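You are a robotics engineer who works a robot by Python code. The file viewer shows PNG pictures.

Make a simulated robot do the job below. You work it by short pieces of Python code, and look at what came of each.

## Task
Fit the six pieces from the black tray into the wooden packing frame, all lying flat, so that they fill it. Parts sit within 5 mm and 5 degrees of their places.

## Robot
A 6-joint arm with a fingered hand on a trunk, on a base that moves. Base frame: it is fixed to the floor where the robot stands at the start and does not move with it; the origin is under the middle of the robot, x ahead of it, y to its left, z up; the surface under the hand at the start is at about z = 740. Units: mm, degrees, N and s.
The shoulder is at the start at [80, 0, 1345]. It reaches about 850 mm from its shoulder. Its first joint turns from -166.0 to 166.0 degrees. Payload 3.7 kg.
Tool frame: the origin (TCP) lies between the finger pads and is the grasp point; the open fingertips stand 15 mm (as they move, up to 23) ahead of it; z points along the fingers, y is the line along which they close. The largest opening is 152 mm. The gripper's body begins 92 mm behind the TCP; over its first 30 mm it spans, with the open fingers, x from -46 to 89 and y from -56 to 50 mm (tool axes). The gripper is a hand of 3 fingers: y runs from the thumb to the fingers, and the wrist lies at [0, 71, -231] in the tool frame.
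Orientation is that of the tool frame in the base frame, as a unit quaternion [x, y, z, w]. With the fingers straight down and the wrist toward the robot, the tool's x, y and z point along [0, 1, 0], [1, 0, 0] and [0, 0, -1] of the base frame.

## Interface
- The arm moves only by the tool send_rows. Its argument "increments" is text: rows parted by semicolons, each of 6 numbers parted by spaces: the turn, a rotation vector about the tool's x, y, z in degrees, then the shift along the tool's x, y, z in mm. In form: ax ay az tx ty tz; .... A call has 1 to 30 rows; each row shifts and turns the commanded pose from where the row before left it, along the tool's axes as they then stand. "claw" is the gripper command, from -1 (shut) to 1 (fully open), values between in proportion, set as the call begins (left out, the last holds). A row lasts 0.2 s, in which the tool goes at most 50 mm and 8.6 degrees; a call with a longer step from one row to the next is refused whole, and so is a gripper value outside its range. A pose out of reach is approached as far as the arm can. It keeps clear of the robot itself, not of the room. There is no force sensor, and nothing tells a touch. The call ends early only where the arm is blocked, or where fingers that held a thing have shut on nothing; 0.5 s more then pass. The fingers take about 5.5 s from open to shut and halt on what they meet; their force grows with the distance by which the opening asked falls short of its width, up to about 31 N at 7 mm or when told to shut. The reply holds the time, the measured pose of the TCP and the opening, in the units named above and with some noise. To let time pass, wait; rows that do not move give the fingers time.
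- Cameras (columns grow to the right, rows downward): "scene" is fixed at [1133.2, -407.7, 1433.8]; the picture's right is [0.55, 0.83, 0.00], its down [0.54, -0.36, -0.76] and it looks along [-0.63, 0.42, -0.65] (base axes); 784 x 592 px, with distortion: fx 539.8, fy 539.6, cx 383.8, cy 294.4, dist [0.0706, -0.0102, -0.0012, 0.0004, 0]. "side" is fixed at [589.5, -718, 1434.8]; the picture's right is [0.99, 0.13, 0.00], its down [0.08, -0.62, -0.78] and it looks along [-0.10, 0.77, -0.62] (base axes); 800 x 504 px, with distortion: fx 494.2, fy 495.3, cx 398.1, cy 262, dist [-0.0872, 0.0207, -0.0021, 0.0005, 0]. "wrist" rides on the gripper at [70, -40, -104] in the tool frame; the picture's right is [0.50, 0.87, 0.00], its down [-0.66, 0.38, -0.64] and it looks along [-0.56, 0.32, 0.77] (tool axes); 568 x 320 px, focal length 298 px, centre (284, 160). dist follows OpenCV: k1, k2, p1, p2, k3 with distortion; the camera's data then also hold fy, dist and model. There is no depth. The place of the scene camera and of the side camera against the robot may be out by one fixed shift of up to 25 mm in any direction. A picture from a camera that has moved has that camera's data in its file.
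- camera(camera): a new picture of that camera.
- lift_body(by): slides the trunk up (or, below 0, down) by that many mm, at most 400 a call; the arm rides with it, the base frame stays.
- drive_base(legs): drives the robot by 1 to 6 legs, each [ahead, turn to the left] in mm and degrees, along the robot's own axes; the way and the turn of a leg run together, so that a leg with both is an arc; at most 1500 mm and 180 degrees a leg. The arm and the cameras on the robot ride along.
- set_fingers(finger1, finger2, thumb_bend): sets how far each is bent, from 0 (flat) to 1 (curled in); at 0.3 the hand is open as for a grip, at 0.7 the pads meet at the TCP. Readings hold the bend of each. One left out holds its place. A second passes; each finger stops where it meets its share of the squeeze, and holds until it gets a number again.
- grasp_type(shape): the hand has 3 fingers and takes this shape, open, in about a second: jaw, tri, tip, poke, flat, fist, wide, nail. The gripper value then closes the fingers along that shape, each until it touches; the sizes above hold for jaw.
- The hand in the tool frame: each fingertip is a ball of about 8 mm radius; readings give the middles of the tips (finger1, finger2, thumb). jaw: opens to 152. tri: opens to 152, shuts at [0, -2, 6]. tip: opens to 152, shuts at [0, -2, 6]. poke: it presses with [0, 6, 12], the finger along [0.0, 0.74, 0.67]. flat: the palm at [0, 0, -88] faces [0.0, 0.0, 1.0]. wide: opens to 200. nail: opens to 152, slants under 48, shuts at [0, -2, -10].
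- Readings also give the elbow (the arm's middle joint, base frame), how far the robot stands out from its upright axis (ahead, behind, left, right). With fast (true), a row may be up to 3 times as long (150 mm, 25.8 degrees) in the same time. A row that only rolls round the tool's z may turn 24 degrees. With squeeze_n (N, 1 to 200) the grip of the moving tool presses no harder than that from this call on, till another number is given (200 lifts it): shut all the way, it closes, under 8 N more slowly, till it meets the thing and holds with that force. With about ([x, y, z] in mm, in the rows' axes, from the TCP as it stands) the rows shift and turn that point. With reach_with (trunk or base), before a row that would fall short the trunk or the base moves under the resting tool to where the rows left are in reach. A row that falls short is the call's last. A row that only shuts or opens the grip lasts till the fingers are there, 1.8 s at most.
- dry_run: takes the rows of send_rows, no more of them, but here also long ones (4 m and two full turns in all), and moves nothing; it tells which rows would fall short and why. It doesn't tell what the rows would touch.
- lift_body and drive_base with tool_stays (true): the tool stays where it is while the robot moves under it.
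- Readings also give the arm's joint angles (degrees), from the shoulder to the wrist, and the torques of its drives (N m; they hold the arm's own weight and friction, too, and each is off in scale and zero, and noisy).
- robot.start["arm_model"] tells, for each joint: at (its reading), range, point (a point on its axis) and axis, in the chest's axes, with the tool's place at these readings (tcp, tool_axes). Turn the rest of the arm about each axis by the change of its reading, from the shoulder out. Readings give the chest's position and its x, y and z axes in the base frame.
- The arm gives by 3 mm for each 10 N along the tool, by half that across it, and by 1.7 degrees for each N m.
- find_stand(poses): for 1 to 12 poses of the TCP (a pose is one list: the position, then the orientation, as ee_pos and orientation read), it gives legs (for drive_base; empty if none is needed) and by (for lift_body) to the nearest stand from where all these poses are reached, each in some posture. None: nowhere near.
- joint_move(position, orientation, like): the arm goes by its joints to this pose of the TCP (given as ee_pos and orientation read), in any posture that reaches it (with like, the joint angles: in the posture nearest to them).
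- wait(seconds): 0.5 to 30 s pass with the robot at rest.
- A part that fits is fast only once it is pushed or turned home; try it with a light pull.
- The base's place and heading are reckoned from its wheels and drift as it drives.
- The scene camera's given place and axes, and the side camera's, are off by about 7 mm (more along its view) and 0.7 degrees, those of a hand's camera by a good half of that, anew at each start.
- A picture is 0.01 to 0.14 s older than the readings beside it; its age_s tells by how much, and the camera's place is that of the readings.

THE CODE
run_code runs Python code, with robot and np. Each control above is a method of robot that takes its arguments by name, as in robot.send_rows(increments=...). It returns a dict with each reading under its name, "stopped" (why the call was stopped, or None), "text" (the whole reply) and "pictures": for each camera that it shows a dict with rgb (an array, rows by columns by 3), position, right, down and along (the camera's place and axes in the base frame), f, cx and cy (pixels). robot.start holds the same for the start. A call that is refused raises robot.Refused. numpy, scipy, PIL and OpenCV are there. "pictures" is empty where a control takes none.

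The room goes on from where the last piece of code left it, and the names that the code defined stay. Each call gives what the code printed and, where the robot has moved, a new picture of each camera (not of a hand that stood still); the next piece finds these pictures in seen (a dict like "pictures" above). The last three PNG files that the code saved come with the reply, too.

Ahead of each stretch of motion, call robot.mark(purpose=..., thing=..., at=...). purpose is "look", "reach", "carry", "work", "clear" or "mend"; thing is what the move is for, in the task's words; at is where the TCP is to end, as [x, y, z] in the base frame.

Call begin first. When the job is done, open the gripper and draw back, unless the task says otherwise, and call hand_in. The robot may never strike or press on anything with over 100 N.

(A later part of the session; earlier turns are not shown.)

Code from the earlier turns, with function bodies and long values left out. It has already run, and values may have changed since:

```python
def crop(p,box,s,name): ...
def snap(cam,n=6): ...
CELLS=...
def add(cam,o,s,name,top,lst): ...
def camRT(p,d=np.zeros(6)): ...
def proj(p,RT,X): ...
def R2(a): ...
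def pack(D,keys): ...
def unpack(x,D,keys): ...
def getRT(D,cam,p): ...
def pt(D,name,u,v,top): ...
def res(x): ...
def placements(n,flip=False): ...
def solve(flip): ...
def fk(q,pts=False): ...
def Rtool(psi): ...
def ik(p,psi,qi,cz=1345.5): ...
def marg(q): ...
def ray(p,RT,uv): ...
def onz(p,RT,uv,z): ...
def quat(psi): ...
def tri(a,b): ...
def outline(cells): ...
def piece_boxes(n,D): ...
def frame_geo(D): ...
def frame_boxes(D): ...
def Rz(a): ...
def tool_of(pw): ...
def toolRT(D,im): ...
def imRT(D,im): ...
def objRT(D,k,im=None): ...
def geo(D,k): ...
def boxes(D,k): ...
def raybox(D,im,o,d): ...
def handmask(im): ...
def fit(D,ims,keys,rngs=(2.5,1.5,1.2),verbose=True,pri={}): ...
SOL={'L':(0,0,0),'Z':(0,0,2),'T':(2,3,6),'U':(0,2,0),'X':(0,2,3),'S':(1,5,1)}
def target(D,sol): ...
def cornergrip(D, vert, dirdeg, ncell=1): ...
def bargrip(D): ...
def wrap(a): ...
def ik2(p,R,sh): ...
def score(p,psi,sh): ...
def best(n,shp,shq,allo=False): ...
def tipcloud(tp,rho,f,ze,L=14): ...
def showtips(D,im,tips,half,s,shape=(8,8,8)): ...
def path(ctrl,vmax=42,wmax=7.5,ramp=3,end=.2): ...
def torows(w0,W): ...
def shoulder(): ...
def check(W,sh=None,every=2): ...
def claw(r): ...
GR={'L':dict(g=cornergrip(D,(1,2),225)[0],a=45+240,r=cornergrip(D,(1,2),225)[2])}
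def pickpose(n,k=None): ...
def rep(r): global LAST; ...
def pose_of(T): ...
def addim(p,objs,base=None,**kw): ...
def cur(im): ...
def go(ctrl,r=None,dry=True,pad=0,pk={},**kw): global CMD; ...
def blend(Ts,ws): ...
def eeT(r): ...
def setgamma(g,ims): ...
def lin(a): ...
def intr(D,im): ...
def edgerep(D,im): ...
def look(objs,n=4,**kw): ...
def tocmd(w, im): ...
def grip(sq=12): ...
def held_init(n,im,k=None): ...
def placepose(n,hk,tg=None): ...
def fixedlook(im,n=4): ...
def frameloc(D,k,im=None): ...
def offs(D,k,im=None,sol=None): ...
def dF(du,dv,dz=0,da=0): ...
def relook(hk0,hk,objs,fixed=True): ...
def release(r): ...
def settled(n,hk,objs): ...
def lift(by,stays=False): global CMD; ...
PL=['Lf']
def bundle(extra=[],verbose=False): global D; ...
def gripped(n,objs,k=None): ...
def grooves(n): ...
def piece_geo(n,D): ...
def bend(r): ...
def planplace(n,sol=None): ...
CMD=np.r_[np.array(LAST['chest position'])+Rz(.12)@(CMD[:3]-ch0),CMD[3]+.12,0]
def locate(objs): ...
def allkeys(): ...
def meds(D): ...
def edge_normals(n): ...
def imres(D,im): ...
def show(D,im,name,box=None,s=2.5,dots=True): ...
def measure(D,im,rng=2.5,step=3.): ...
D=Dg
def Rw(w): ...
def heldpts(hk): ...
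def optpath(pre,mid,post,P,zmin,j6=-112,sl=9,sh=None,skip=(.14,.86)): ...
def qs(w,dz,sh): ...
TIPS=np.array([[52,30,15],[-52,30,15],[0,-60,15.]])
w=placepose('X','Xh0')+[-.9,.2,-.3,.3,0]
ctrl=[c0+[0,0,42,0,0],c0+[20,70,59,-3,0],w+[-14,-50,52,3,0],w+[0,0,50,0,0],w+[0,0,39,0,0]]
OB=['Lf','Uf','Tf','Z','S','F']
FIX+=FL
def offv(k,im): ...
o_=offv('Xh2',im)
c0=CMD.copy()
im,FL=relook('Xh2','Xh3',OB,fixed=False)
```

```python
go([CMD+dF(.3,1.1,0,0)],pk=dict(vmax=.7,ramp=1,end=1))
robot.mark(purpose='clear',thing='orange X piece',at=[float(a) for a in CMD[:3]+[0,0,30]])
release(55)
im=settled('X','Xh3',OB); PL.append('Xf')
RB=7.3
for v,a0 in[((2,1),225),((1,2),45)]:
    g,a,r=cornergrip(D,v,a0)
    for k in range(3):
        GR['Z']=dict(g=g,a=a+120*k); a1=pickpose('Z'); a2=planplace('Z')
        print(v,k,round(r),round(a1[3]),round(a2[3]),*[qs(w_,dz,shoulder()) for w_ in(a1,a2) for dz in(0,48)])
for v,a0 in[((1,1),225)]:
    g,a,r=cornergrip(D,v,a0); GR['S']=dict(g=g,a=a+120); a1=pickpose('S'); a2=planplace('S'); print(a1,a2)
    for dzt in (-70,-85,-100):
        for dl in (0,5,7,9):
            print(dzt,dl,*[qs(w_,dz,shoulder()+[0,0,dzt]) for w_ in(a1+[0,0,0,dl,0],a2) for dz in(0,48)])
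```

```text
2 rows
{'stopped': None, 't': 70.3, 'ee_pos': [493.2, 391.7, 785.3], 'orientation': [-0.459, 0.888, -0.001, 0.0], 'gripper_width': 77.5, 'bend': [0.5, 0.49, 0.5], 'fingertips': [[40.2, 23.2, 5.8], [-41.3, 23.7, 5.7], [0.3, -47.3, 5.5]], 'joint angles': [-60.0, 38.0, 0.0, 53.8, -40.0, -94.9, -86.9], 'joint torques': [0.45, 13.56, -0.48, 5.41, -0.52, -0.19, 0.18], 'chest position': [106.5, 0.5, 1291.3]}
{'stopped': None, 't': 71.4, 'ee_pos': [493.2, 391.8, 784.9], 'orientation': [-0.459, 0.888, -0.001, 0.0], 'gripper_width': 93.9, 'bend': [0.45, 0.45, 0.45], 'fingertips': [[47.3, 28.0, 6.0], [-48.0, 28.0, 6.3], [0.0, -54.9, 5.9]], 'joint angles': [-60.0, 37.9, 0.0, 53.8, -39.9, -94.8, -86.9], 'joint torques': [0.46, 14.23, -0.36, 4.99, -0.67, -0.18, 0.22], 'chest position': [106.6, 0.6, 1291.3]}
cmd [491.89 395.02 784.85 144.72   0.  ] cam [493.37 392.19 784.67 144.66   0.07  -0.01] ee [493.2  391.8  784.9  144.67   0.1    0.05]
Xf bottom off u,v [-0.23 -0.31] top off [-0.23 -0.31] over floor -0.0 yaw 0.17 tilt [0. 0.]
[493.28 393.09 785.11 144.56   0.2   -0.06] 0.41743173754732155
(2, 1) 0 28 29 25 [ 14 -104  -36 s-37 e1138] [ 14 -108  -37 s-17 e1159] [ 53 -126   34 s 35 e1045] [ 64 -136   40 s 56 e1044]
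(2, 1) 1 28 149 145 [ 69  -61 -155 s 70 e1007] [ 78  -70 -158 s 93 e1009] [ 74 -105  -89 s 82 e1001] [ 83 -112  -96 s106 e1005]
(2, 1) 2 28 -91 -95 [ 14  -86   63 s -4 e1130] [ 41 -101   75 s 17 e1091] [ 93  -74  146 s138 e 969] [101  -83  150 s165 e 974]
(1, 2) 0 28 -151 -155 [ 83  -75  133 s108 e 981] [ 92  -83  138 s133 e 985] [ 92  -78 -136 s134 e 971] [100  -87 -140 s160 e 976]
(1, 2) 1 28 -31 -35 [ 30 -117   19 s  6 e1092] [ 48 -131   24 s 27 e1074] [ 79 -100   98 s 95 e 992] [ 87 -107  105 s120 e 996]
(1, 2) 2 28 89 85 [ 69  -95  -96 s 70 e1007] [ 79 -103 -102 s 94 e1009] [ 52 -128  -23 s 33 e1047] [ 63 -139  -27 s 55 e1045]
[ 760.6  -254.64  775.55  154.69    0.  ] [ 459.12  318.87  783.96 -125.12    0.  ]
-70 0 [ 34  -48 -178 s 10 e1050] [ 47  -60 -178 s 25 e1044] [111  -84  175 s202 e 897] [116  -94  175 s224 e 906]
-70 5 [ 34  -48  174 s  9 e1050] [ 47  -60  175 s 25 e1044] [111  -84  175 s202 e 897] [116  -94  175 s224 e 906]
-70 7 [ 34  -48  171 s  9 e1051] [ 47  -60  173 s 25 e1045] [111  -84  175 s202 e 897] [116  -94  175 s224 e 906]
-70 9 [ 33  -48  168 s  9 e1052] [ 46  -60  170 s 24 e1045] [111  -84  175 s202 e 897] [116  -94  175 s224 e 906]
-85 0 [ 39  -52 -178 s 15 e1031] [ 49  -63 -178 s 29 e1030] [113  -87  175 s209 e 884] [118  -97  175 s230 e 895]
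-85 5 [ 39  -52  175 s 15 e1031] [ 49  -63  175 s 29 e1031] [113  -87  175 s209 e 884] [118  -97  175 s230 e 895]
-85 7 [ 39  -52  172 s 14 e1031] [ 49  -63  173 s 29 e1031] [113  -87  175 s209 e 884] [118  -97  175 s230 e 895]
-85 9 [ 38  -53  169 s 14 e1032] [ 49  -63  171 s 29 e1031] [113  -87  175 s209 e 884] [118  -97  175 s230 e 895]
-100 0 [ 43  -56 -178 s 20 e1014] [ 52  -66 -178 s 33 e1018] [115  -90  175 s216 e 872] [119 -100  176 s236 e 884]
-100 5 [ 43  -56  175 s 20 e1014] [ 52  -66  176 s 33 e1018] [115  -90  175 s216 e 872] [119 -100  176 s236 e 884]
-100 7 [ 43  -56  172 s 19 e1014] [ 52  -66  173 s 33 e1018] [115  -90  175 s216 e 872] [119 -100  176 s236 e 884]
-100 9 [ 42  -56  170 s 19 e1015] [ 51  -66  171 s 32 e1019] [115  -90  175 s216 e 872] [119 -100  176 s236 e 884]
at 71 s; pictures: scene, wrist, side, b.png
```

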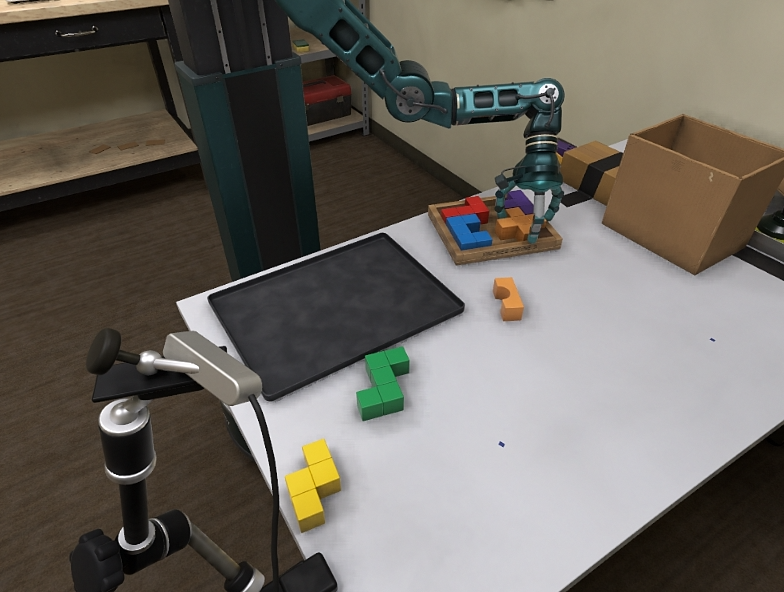

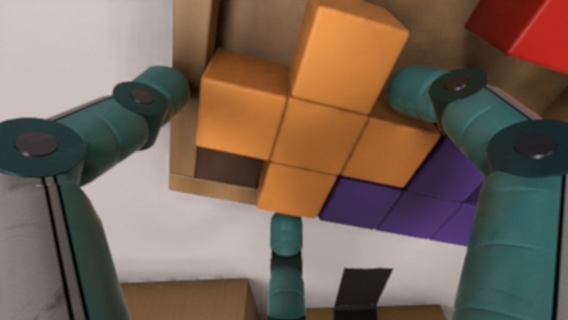

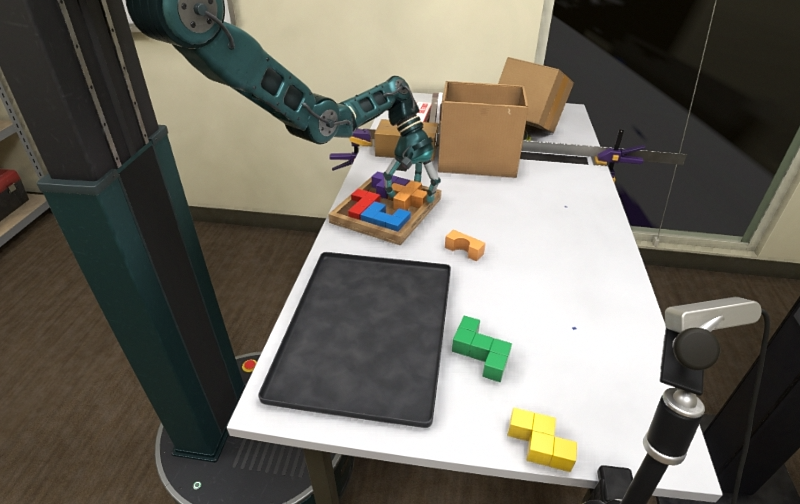

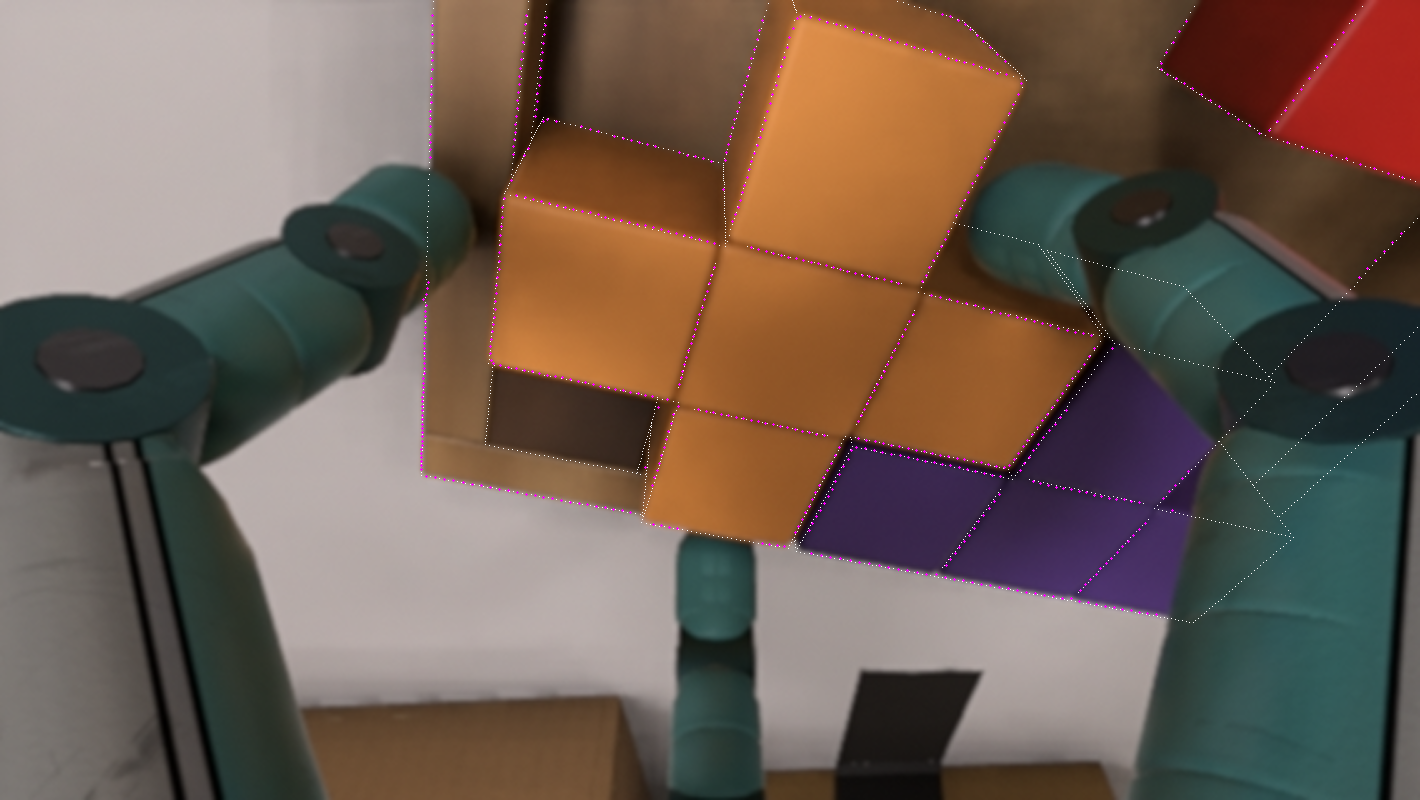

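```python
g,a,r=cornergrip(D,(2,1),225); GR['Z']=dict(g=g,a=a+240,r=r)
w=pickpose('Z'); print(w)
for dzt in(-60,-66,-72):
    print(dzt,*[qs(w_,dz,shoulder()+[0,0,dzt]) for w_ in(w,planplace('Z')) for dz in(0,26,48)], qs(pickpose('S')+[0,0,0,12,0],1,shoulder()+[0,0,dzt]))
c1=CMD+[0,0,26,0,0]; w1=w+[0,0,26+68,0,0]
ctrl=optpath([c1],[[560,360,830,115,3],[650,270,840,60,14],[700,160,850,5,18],[715,50,860,-40,14],[705,-50,868,-75,5]],[w1],TIPS,800,j6=-112,skip=(.1,1))
print(np.array(ctrl)); W=path([c1]+ctrl,vmax=36,wmax=8.4,ramp=1,end=.45); print(len(W)); check(W)
print([round((TIPS@Rw(x)[2]).min()+x[2]) for x in W])
```

```text
[ 697.83 -105.31  775.55  -90.63    0.  ]
-60 [ 45 -104   77 s 22 e1029] [ 51 -108   81 s 31 e1028] [ 55 -112   84 s 39 e1029] [103  -85  151 s171 e 915] [106  -90  153 s183 e 920] [108  -94  154 s192 e 925] [ 28  -45  163 s  5 e1069]
-66 [ 46 -105   78 s 24 e1022] [ 52 -109   82 s 33 e1022] [ 56 -113   85 s 40 e1024] [103  -86  151 s174 e 910] [107  -91  153 s186 e 915] [109  -95  155 s195 e 920] [ 31  -47  164 s  7 e1059]
-72 [ 48 -106   79 s 26 e1016] [ 53 -110   83 s 35 e1016] [ 57 -113   86 s 42 e1019] [104  -87  152 s177 e 905] [107  -92  154 s188 e 910] [110  -96  155 s197 e 916] [ 34  -49  164 s  9 e1050]
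[[ 576.18  323.91  817.98  106.9     2.22]
 [ 653.13  251.32  824.83   68.22    8.16]
 [ 710.68  175.76  829.92   27.7    16.06]
 [ 729.31   87.96  832.87  -13.63   14.32]
 [ 725.11   -7.23  846.78  -53.15    5.92]
 [ 697.83 -105.31  869.55  -90.63    0.  ]]
30
[500. 388. 812. 141.   0.] [ -59.   38.   59.  -40. -100.  -88.] slack 46 marg 15 elbow [ 309.  205. 1044.]
[536. 357. 815. 125.   1.] [ -53.   40.   55.  -39. -105.  -78.] slack 39 marg 10 elbow [ 335.  200. 1054.]
[572. 326. 818. 108.   3.] [ -47.   44.   50.  -37. -109.  -67.] slack 30 marg 6 elbow [ 363.  193. 1068.]
[606. 296. 821.  92.   5.] [ -41.   47.   44.  -33. -111.  -55.] slack 21 marg 4 elbow [ 392.  182. 1085.]
[637. 265. 823.  76.   7.] [ -36.   50.   38.  -27. -112.  -43.] slack 14 marg 3 elbow [ 418.  167. 1100.]
[665. 235. 826.  59.  10.] [ -30.   53.   34.  -20. -112.  -31.] slack 10 marg 3 elbow [ 440.  148. 1112.]
[688. 205. 828.  43.  13.] [ -25.   54.   33.  -13. -112.  -19.] slack 9 marg 3 elbow [ 455.  124. 1117.]
[706. 173. 830.  27.  15.] [ -19.   54.   33.   -5. -112.   -8.] slack 9 marg 3 elbow [ 466.   99. 1118.]
[718. 139. 831.  10.  15.] [ -14.   54.   33.    3. -112.    4.] slack 9 marg 3 elbow [ 474.   73. 1119.]
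[725. 104. 833.  -6.  14.] [  -9.   54.   33.   11. -112.   15.] slack 9 marg 3 elbow [ 480.   46. 1119.]
[727.  67. 836. -22.  12.] [  -3.   54.   33.   18. -112.   27.] slack 9 marg 3 elbow [ 483.   18. 1120.]
[726.  28. 842. -38.   9.] [   2.   54.   34.   25. -111.   39.] slack 9 marg 4 elbow [ 484.   -9. 1121.]
[720. -12. 849. -55.   6.] [   7.   53.   39.   31. -112.   52.] slack 15 marg 3 elbow [ 476.  -36. 1111.]
[711. -54. 858. -71.   3.] [  13.   50.   45.   36. -112.   66.] slack 23 marg 3 elbow [ 464.  -61. 1099.]
[700. -96. 867. -87.   1.] [  18.   48.   51.   40. -110.   79.] slack 32 marg 5 elbow [ 451.  -85. 1090.]
[ 698. -105.  870.  -91.    0.] [  19.   48.   52.   40. -110.   82.] slack 34 marg 5 elbow [ 448.  -90. 1088.]
[796, 797, 799, 800, 801, 802, 803, 803, 803, 803, 802, 802, 801, 800, 800, 800, 801, 802, 804, 807, 811, 815, 820, 825, 830, 836, 841, 846, 852, 855]
at 71 s; pictures: none, as the robot has not moved
```

```python
go([c1+[0,0,3,0,0]],pk=dict(vmax=14,ramp=1,end=.45))
robot.mark(purpose='reach',thing='green Z piece',at=[float(a) for a in w[:3]])
go(ctrl,r=41,pk=dict(vmax=36,wmax=8.4,ramp=1,end=.45))
lift(-70); SH=shoulder()
OB=['Lf','Uf','Tf','Xf','Z','S','F']
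im=locate(OB); FL=fixedlook(im); FIX+=FL; bundle(); show(D,im,'a.png'); print(pickpose('Z'),cur(im))
show(D,FL[1],'c.png',(315,160,455,255),8)
```

```text
4 rows
{'stopped': None, 't': 72.5, 'ee_pos': [492.7, 392.7, 813.6], 'orientation': [-0.459, 0.888, 0.0, 0.001], 'gripper_width': 94.3, 'bend': [0.45, 0.45, 0.45], 'fingertips': [[47.3, 28.0, 6.0], [-48.0, 28.0, 6.3], [0.0, -54.9, 5.9]], 'joint angles': [-60.0, 37.7, 0.0, 60.3, -40.5, -99.6, -91.0], 'joint torques': [0.68, 14.83, -0.82, 4.79, -0.62, -0.16, 0.14], 'chest position': [106.6, 0.7, 1291.3]}
30 rows
{'stopped': None, 't': 78.9, 'ee_pos': [696.1, -105.3, 870.5], 'orientation': [1.0, -0.008, -0.001, -0.002], 'gripper_width': 66.9, 'bend': [0.53, 0.53, 0.52], 'fingertips': [[36.1, 21.5, 5.8], [-36.3, 21.5, 6.1], [-0.7, -41.4, 6.3]], 'joint angles': [19.3, 47.9, 0.0, 52.4, 40.6, -109.8, 82.8], 'joint torques': [0.46, 16.3, -0.32, 4.86, 0.44, -0.13, 0.19], 'chest position': [106.5, 0.3, 1291.3]}
{'stopped': None, 't': 80.3, 'ee_pos': [697.7, -106.2, 801.5], 'orientation': [1.0, -0.006, -0.001, -0.001], 'gripper_width': 66.9, 'bend': [0.53, 0.53, 0.52], 'fingertips': [[36.1, 21.5, 5.8], [-36.3, 21.5, 6.1], [-0.7, -41.4, 6.3]], 'joint angles': [19.3, 48.0, 0.0, 52.5, 40.6, -110.0, 82.7], 'joint torques': [0.31, 15.83, -0.5, 4.59, 0.42, -0.05, 0.17], 'chest position': [106.6, -0.3, 1220.6]}
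cmd [ 697.83 -105.31  798.85  -90.63    0.  ] cam [ 696.46 -105.47  801.83  -90.74    0.23   -0.07] ee [ 697.7  -106.2   801.5   -90.69    0.11   -0.12]
p27 [ 0.74  0.66  1.75 -0.07  0.36  0.11] 0.45827136853938844
{'wrist': array([-1.85, -0.69, -0.9 ,  0.64, -0.02, -0.18]), 'Kwrist': array([-0.11, -0.18,  0.11, -0.02]), 'c': array([34.02]), 'e': array([0.81]), 'h': array([33.08]), 'zt': array([742.46]), 'F': array([430.84, 351.24, -20.13]), 'Fd': array([171.81, 205.55,  13.42,  26.69]), 'Ff': array([ 9.42, 26.57, 34.03, 67.99, 34.13, 34.06]), 'p27': array([ 0.4 ,  0.41,  1.58, -0.03,  0.24,  0.1 ])}
Lf bottom off u,v [-0.74 -0.59] top off [-0.74 -0.59] over floor -0.0 yaw -0.14 tilt [0. 0.]
Uf bottom off u,v [ 0.29 -0.45] top off [ 0.29 -0.45] over floor -0.0 yaw -0.32 tilt [0. 0.]
Tf bottom off u,v [-1.01  0.43] top off [-1.01  0.43] over floor -0.0 yaw -0.22 tilt [0. 0.]
Xf bottom off u,v [-0.2  -0.29] top off [-0.2  -0.29] over floor -0.0 yaw 0.17 tilt [0. 0.]
[ 697.77 -105.37  775.53  -90.63    0.  ] [ 698.25 -105.77  802.03  -90.68    0.06   -0.29]
at 80 s; pictures: scene, wrist, side, a.png, c.png
```

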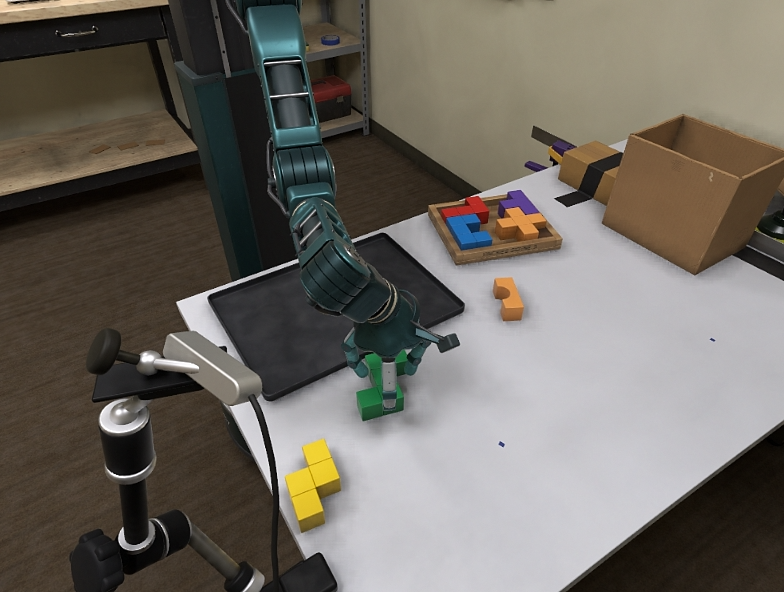

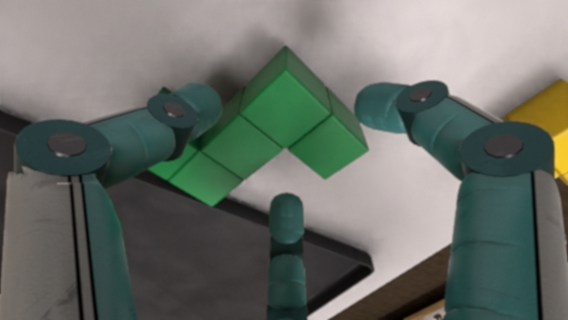

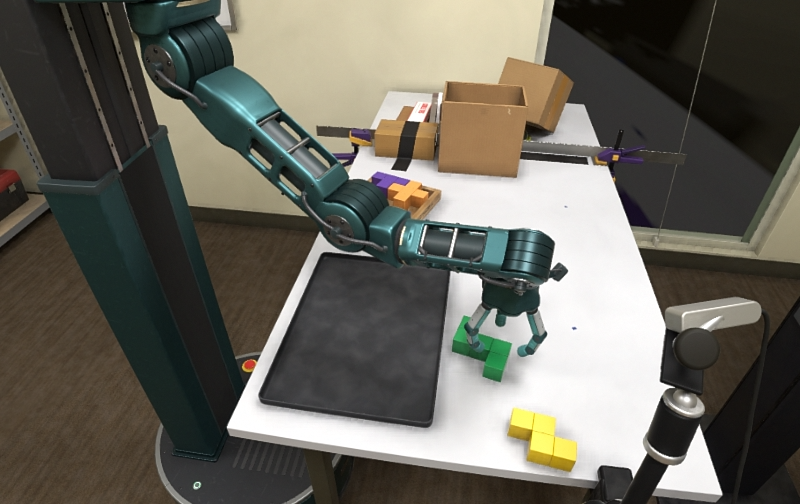

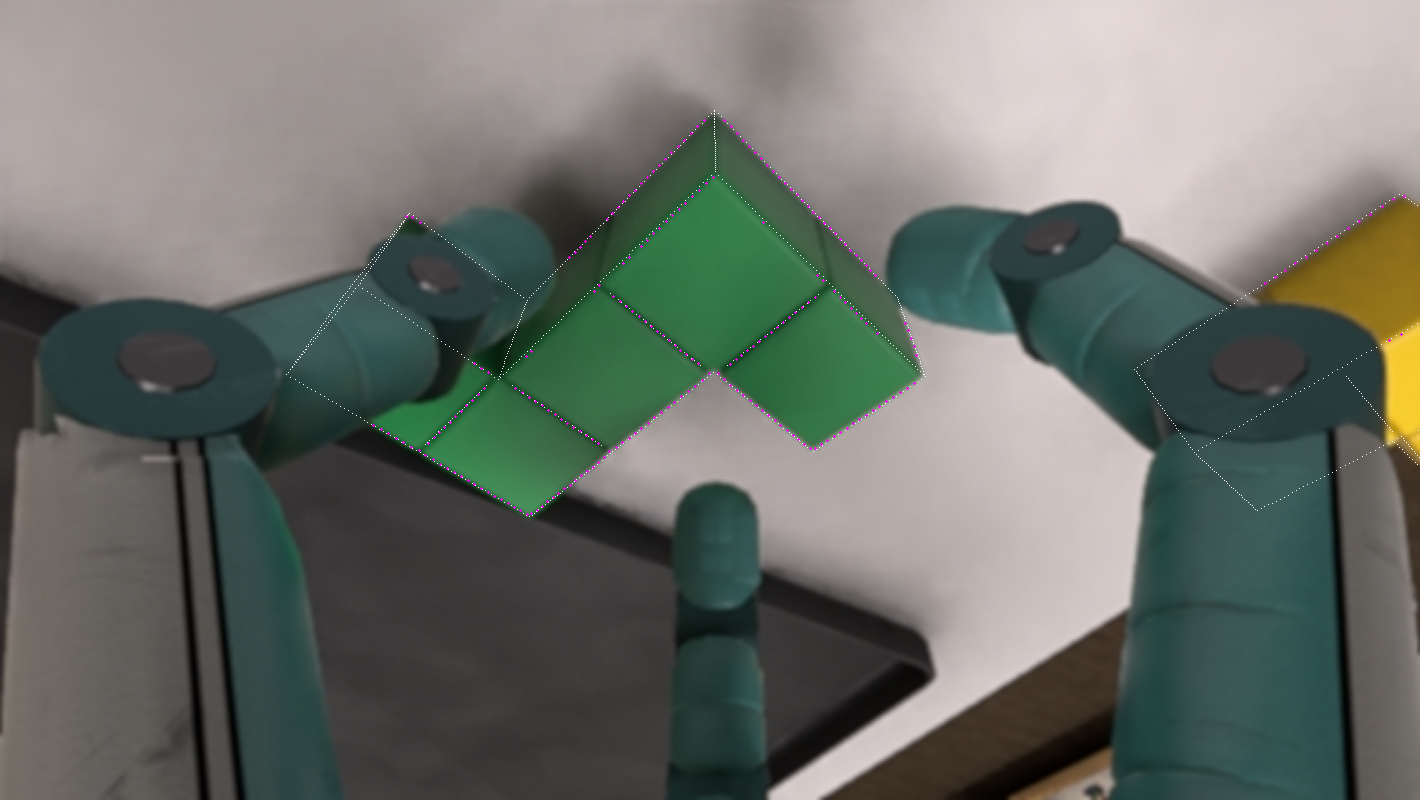

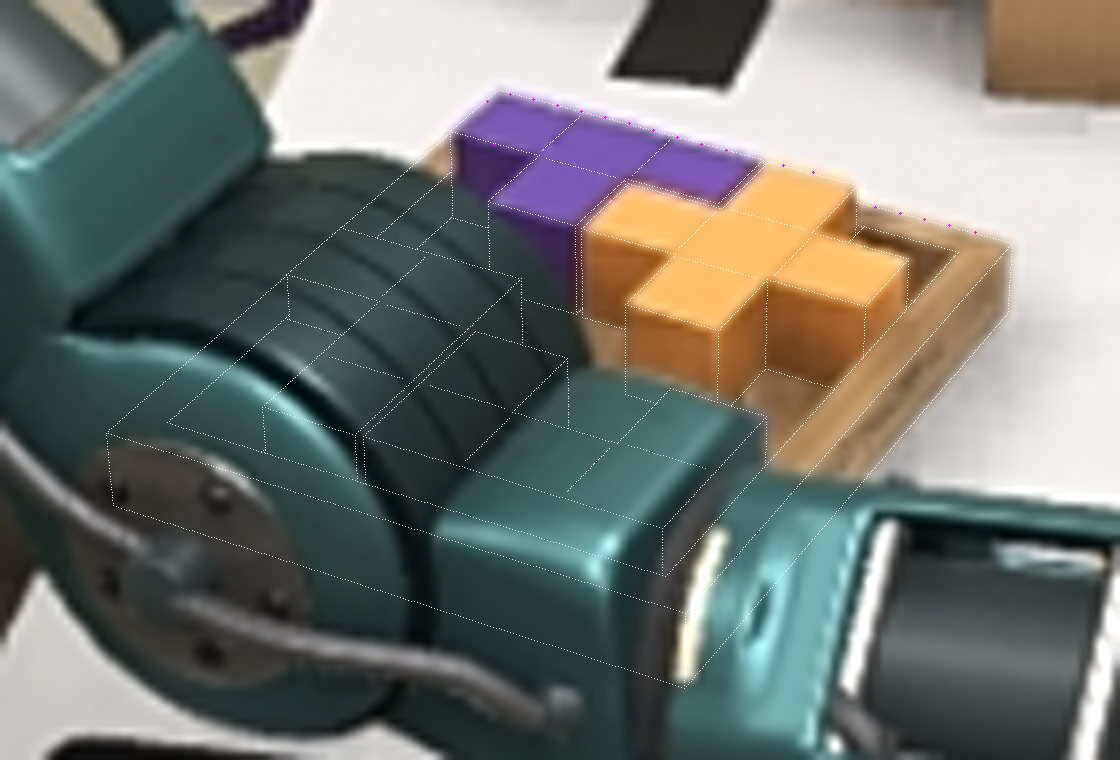

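```python
w=tocmd(pickpose('Z'),im)+[0,0,1.5,0,0]
go([w+[0,0,13,0,0],w],pk=dict(vmax=11,ramp=2,end=.3))
grip(14)
OB=['Lf','Uf','Tf','Xf','S','F']
im=gripped('Z',OB); print(cur(im))
```

```text
5 rows
{'stopped': None, 't': 81.8, 'ee_pos': [695.6, -106.5, 776.6], 'orientation': [1.0, -0.006, -0.001, -0.001], 'gripper_width': 66.9, 'bend': [0.53, 0.53, 0.52], 'fingertips': [[36.1, 21.5, 5.8], [-36.3, 21.5, 6.1], [-0.7, -41.4, 6.3]], 'joint angles': [19.3, 47.5, 0.0, 48.2, 39.5, -106.3, 79.5], 'joint torques': [1.22, 15.14, -0.42, 5.04, 0.53, -0.27, 0.16], 'chest position': [106.8, -0.3, 1220.6]}
{'stopped': None, 't': 83.7, 'ee_pos': [695.3, -106.5, 776.2], 'orientation': [1.0, -0.007, -0.002, -0.001], 'gripper_width': 39.7, 'bend': [0.6, 0.61, 0.59], 'fingertips': [[23.7, 14.1, 6.5], [-23.2, 12.8, 6.3], [0.5, -27.1, 6.4]], 'joint angles': [19.3, 47.5, 0.0, 48.2, 39.5, -106.3, 79.5], 'joint torques': [0.34, 16.36, -0.43, 5.33, 0.47, -0.28, 0.17], 'chest position': [106.8, -0.3, 1220.6]}
cmd [ 697.35 -104.91  773.85  -90.58    0.  ] cam [ 694.8  -105.52  776.38  -90.71    0.28   -0.06] ee [ 695.3  -106.5   776.2   -90.8     0.11   -0.23]
[ 89.61  24.21 165.15   0.21   0.     0.  ] -> [ 90.8   24.24 164.5   -1.75  -0.12   0.3 ] [-0.07 -0.39  0.49 -0.08 -0.02 -0.03] 0.29008819079262893
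[ 696.41 -106.5   775.73  -90.81    0.04   -0.06]
at 84 s; pictures: scene, wrist, side, a.png
```

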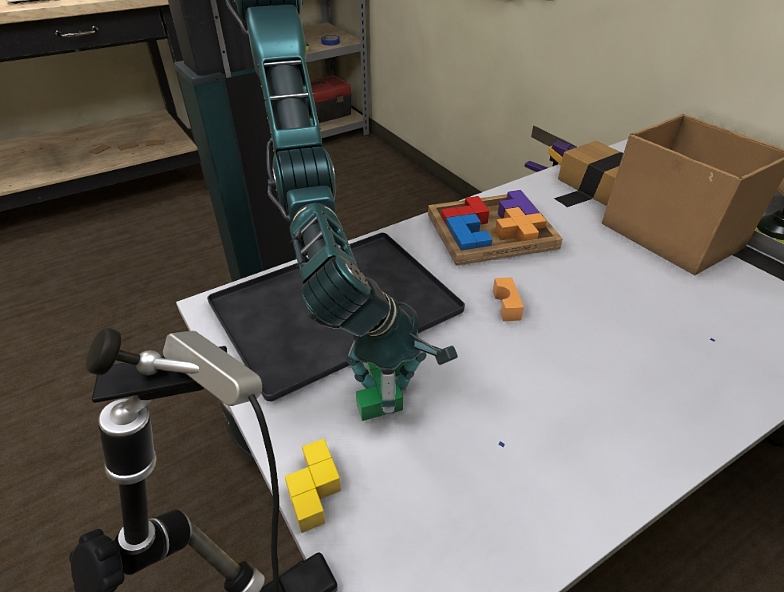

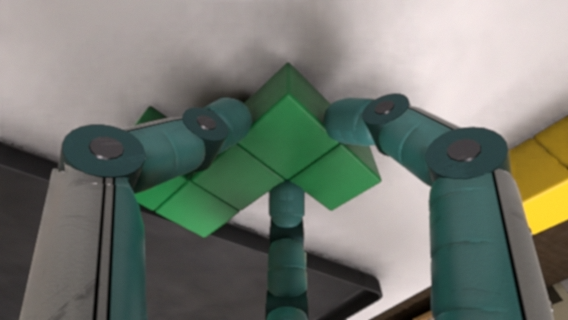

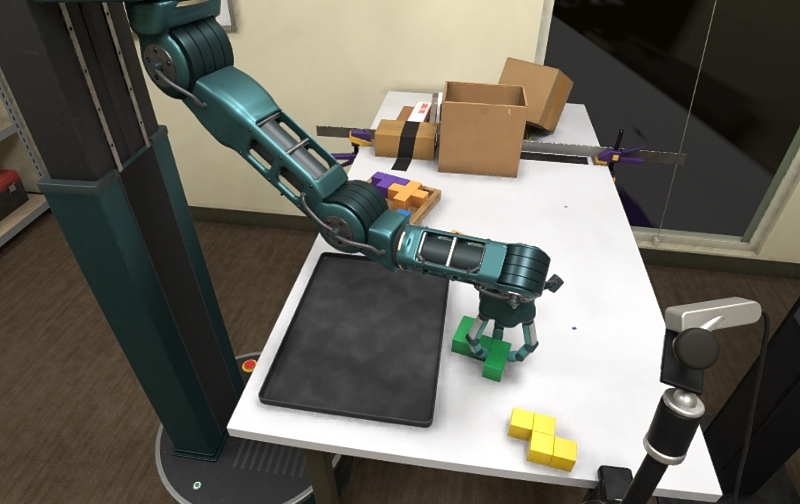

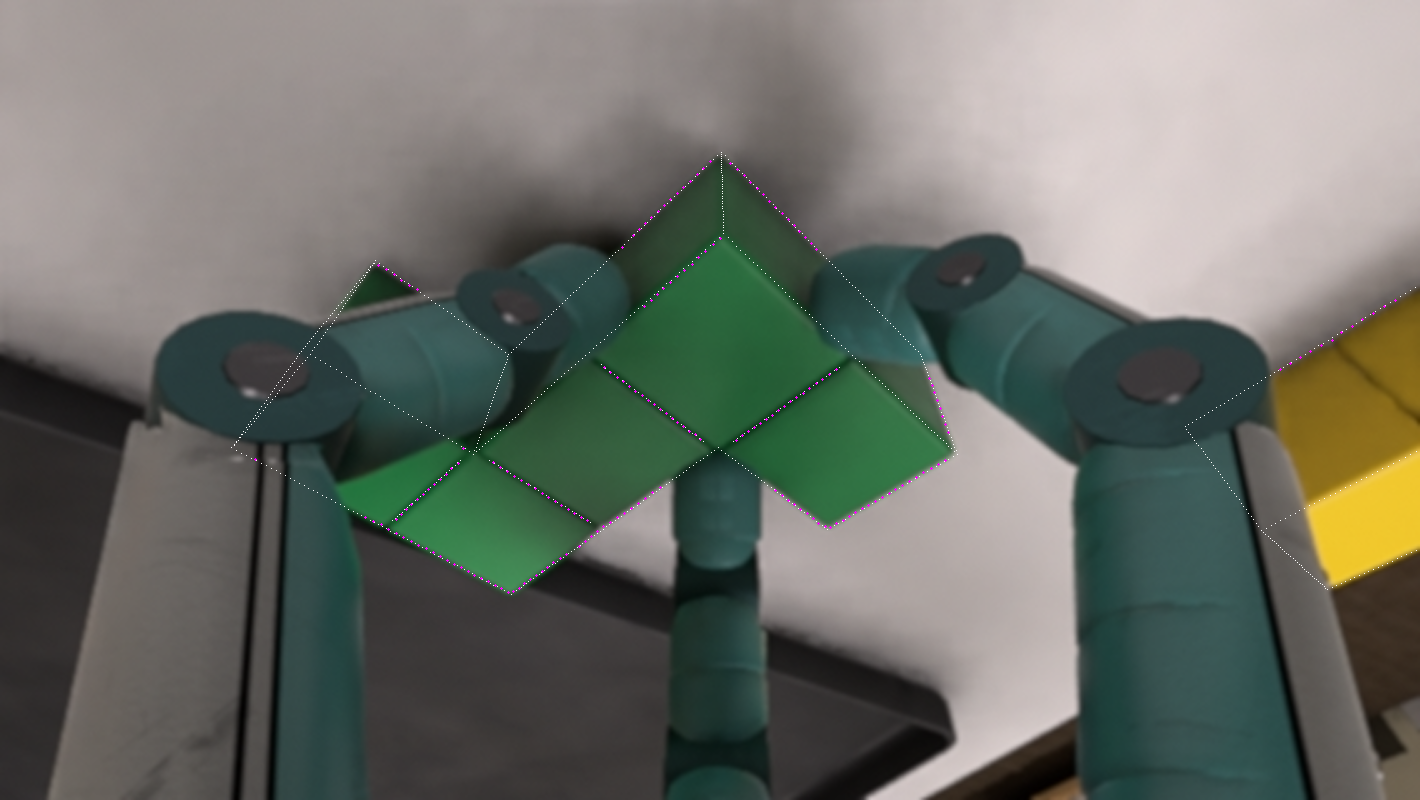

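```python
w=placepose('Z','Zh0')+[-1.6,0,-1,0,0]; print(w)
robot.mark(purpose='carry',thing='green Z piece',at=[float(a) for a in w[:3]])
c0=CMD.copy(); ctrl=[c0+[0,0,36,0,0],c0+[-40,60,60,-3,0],w+[28,-42,52,0,0],w+[0,0,50,0,0],w+[0,0,41,0,0]]
check(path([CMD]+ctrl,vmax=36,ramp=4,end=.14))
go(ctrl,pk=dict(vmax=36,ramp=4,end=.14))
im,FL=relook('Zh0','Zh1',OB)
FIX+=FL; bundle(); offs(D,'Zh1',im)
show(D,FL[0],'b.png',(415,165,575,275),7); show(D,FL[1],'c.png',(315,150,455,245),8)
```

```text
[429.97 365.34 785.82 -94.63   0.  ]
[ 697. -105.  779.  -91.    0.] [  19.   47.   49.   40. -107.   80.] slack 28 marg 8 elbow [ 447.  -90. 1016.]
[691. -95. 807. -91.   0.] [  18.   45.   60.   42. -112.   87.] slack 48 marg 3 elbow [ 440.  -84. 1005.]
[660. -47. 828. -93.   0.] [  14.   37.   79.   45. -117.  100.] slack 96 marg -2 elbow [415. -57. 971.]
[627.  13. 832. -93.   0.] [   8.   31.   94.   47. -118.  111.] slack 140 marg -3 elbow [389. -27. 944.]
[594.  73. 835. -94.   0.] [  -0.   25.  104.   46. -117.  120.] slack 176 marg -2 elbow [364.   1. 927.]
[561. 134. 836. -94.   0.] [ -10.   21.  111.   43. -114.  128.] slack 202 marg 1 elbow [342.  26. 916.]
[528. 194. 836. -94.   0.] [ -20.   19.  115.   38. -110.  136.] slack 218 marg 5 elbow [323.  50. 910.]
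[495. 255. 837. -94.   0.] [ -31.   19.  116.   33. -106.  143.] slack 221 marg 9 elbow [309.  74. 909.]
[461. 315. 837. -95.   0.] [ -42.   20.  114.   27. -101.  150.] slack 213 marg 14 elbow [298. 101. 912.]
[437. 354. 836. -95.   0.] [-49.  22. 111.  22. -98. 154.] slack 202 marg 17 elbow [290. 119. 916.]
[430. 365. 827. -95.   0.] [-51.  21. 109.  21. -95. 154.] slack 195 marg 18 elbow [285. 122. 915.]
[430. 365. 827. -95.   0.] [-51.  21. 109.  21. -95. 154.] slack 195 marg 18 elbow [285. 122. 915.]
[ 697. -105.  779.  -91.    0.] [  19.   47.   49.   40. -107.   80.] slack 28 marg 8 elbow [ 447.  -90. 1016.]
[691. -95. 807. -91.   0.] [  18.   45.   60.   42. -112.   87.] slack 48 marg 3 elbow [ 440.  -84. 1005.]
[660. -47. 828. -93.   0.] [  14.   37.   79.   45. -117.  100.] slack 96 marg -2 elbow [415. -57. 971.]
[627.  13. 832. -93.   0.] [   8.   31.   94.   47. -118.  111.] slack 140 marg -3 elbow [389. -27. 944.]
[594.  73. 835. -94.   0.] [  -0.   25.  104.   46. -117.  120.] slack 176 marg -2 elbow [364.   1. 927.]
[561. 134. 836. -94.   0.] [ -10.   21.  111.   43. -114.  128.] slack 202 marg 1 elbow [342.  26. 916.]
[528. 194. 836. -94.   0.] [ -20.   19.  115.   38. -110.  136.] slack 218 marg 5 elbow [323.  50. 910.]
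[495. 255. 837. -94.   0.] [ -31.   19.  116.   33. -106.  143.] slack 221 marg 9 elbow [309.  74. 909.]
[461. 315. 837. -95.   0.] [ -42.   20.  114.   27. -101.  150.] slack 213 marg 14 elbow [298. 101. 912.]
[437. 354. 836. -95.   0.] [-49.  22. 111.  22. -98. 154.] slack 202 marg 17 elbow [290. 119. 916.]
[430. 365. 827. -95.   0.] [-51.  21. 109.  21. -95. 154.] slack 195 marg 18 elbow [285. 122. 915.]
[430. 365. 827. -95.   0.] [-51.  21. 109.  21. -95. 154.] slack 195 marg 18 elbow [285. 122. 915.]
Traceback (most recent call last):
  File "code49", line 6, in <module>
    go(ctrl,pk=dict(vmax=36,ramp=4,end=.14))
    ~~^^^^^^^^^^^^^^^^^^^^^^^^^^^^^^^^^^^^^^
  File "code14", line 15, in go
    if 'would fall short' in t: check(W); raise RuntimeError(t)
                                          ^^^^^^^^^^^^^^^^^^^^^
RuntimeError: would fall short: row 5, 6, 7, 8, 9 (row 5: joint 5 at its end (1 is at the shoulder); short by 37.0 mm and 1.0 degrees; another posture of the arm reaches the last pose; with reach_with the robot looks for a place from which the rows are in reach)
fingertips at the last pose, as now bent (base frame): [[454.0, 350.0, 823.0], [407.0, 355.0, 823.0], [433.0, 392.0, 823.0]]
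at 84 s; pictures: scene, wrist, side
```

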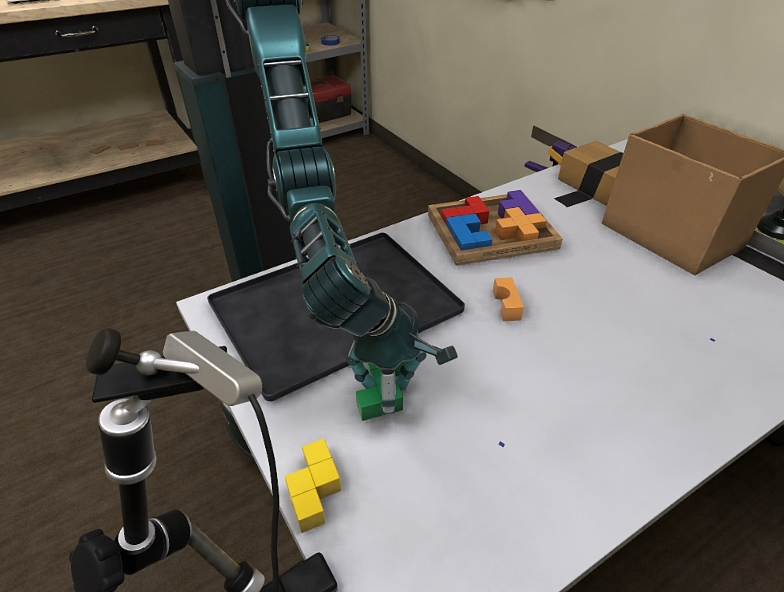

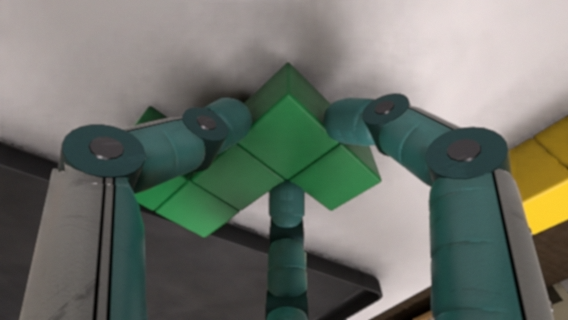

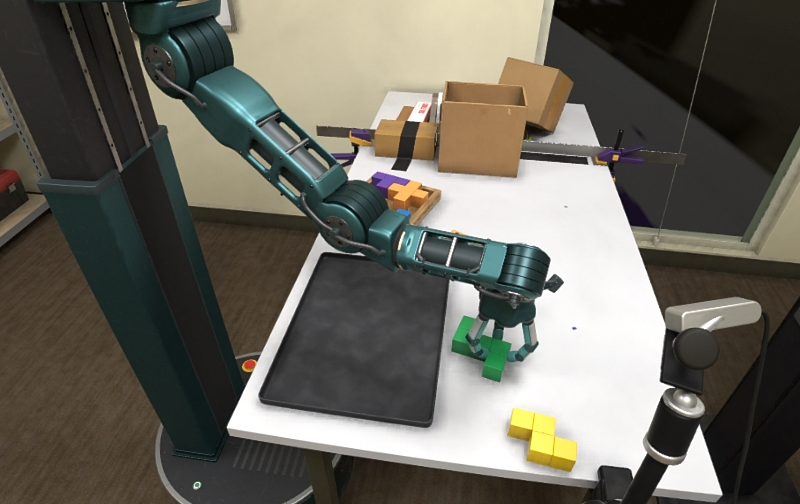

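```python
ctrl=[c0+[0,0,34,0,0],c0+[-12,70,54,-5,0],[625,160,837,-98,0],w+[42,-32,52,0,0],w+[0,0,50,0,0],w+[0,0,41,0,0]]
check(path([CMD]+ctrl,vmax=36,ramp=4,end=.14))
go(ctrl,pk=dict(vmax=36,ramp=4,end=.14))
im,FL=relook('Zh0','Zh1',OB)
FIX+=FL; bundle(); offs(D,'Zh1',im)
show(D,FL[0],'b.png',(415,165,575,275),7); show(D,FL[1],'c.png',(315,150,455,245),8)
```

```text
[ 697. -105.  779.  -91.    0.] [  19.   47.   49.   40. -107.   80.] slack 28 marg 8 elbow [ 447.  -90. 1016.]
[695. -91. 807. -92.   0.] [  18.   46.   58.   41. -111.   87.] slack 45 marg 4 elbow [ 443.  -82. 1008.]
[683. -33. 825. -95.   0.] [  12.   40.   73.   44. -112.  101.] slack 80 marg 3 elbow [429. -51. 983.]
[664.  34. 831. -96.   0.] [   4.   35.   84.   44. -111.  111.] slack 110 marg 4 elbow [412. -17. 962.]
[641. 101. 834. -97.   0.] [  -4.   32.   92.   42. -109.  120.] slack 134 marg 6 elbow [396.  14. 949.]
[610. 163. 836. -97.   0.] [ -13.   29.   98.   39. -107.  128.] slack 156 marg 8 elbow [376.  43. 938.]
[570. 221. 837. -97.   0.] [ -22.   26.  104.   36. -104.  136.] slack 175 marg 11 elbow [354.  67. 928.]
[524. 274. 838. -96.   0.] [ -32.   24.  108.   31. -102.  142.] slack 190 marg 13 elbow [330.  88. 922.]
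[476. 326. 837. -95.   0.] [-42.  23. 109.  26. -99. 149.] slack 196 marg 16 elbow [308. 109. 919.]
[441. 357. 836. -95.   0.] [-49.  22. 110.  23. -97. 154.] slack 198 marg 18 elbow [292. 122. 918.]
[430. 365. 827. -95.   0.] [-51.  21. 109.  21. -95. 154.] slack 195 marg 18 elbow [285. 122. 915.]
[430. 365. 827. -95.   0.] [-51.  21. 109.  21. -95. 154.] slack 195 marg 18 elbow [285. 122. 915.]
21 rows
{'stopped': None, 't': 88.3, 'ee_pos': [429.1, 366.6, 829.1], 'orientation': [0.999, -0.042, 0.001, 0.0], 'gripper_width': 39.9, 'bend': [0.61, 0.61, 0.59], 'fingertips': [[23.1, 13.6, 4.1], [-23.2, 12.8, 6.3], [-0.2, -26.7, 5.6]], 'joint angles': [-51.1, 21.3, 0.0, 109.2, 21.0, -95.1, 154.9], 'joint torques': [1.18, 10.57, -0.49, 5.45, 0.24, 0.57, 0.13], 'chest position': [106.8, -0.0, 1220.6]}
cmd [429.97 365.34 826.82 -94.63   0.  ] cam [429.07 364.6  828.58 -94.97   0.22   0.13] ee [429.1  366.6  829.1  -94.81   0.     0.11]
Zh1 bottom off u,v [-1.38  0.64] top off [-1.8   0.49] over floor 40.3 yaw -0.36 tilt [0.73 0.27]
Zh1 bottom off u,v [-1.31  0.72] top off [-1.74  0.57] over floor 40.4 yaw -0.36 tilt [0.74 0.26]
Zh1 [ 90.93  24.4  164.43  -1.76   0.02   0.74] p29 [-0.43  1.22 -0.52  0.01  0.03 -0.03] tool [430.35 366.63 827.45 -94.92   0.07   0.04]
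{'wrist': array([-1.97, -0.82, -0.94,  0.62, -0.01, -0.19]), 'Kwrist': array([-0.07, -0.12,  0.04, -0.04]), 'c': array([33.98]), 'e': array([0.82]), 'h': array([33.09]), 'zt': array([742.57]), 'F': array([430.88, 351.35, -20.12]), 'Fd': array([171.63, 205.52,  13.4 ,  26.66]), 'Ff': array([ 9.41, 26.53, 34.03, 67.94, 34.1 , 34.05]), 'p29': array([-0.33,  0.83, -0.44,  0.03, -0.01, -0.05])}
Lf bottom off u,v [-0.62 -0.67] top off [-0.62 -0.67] over floor -0.0 yaw -0.08 tilt [0. 0.]
Uf bottom off u,v [ 0.5  -0.62] top off [ 0.5  -0.62] over floor -0.0 yaw -0.33 tilt [0. 0.]
Tf bottom off u,v [-0.99  0.42] top off [-0.99  0.42] over floor -0.0 yaw -0.18 tilt [0. 0.]
Xf bottom off u,v [-0.24 -0.33] top off [-0.24 -0.33] over floor -0.0 yaw 0.18 tilt [0. 0.]
Zh1 bottom off u,v [-1.3   0.67] top off [-1.74  0.51] over floor 40.4 yaw -0.38 tilt [0.76 0.28]
at 88 s; pictures: scene, wrist, side, a.png, b.png, c.png
```

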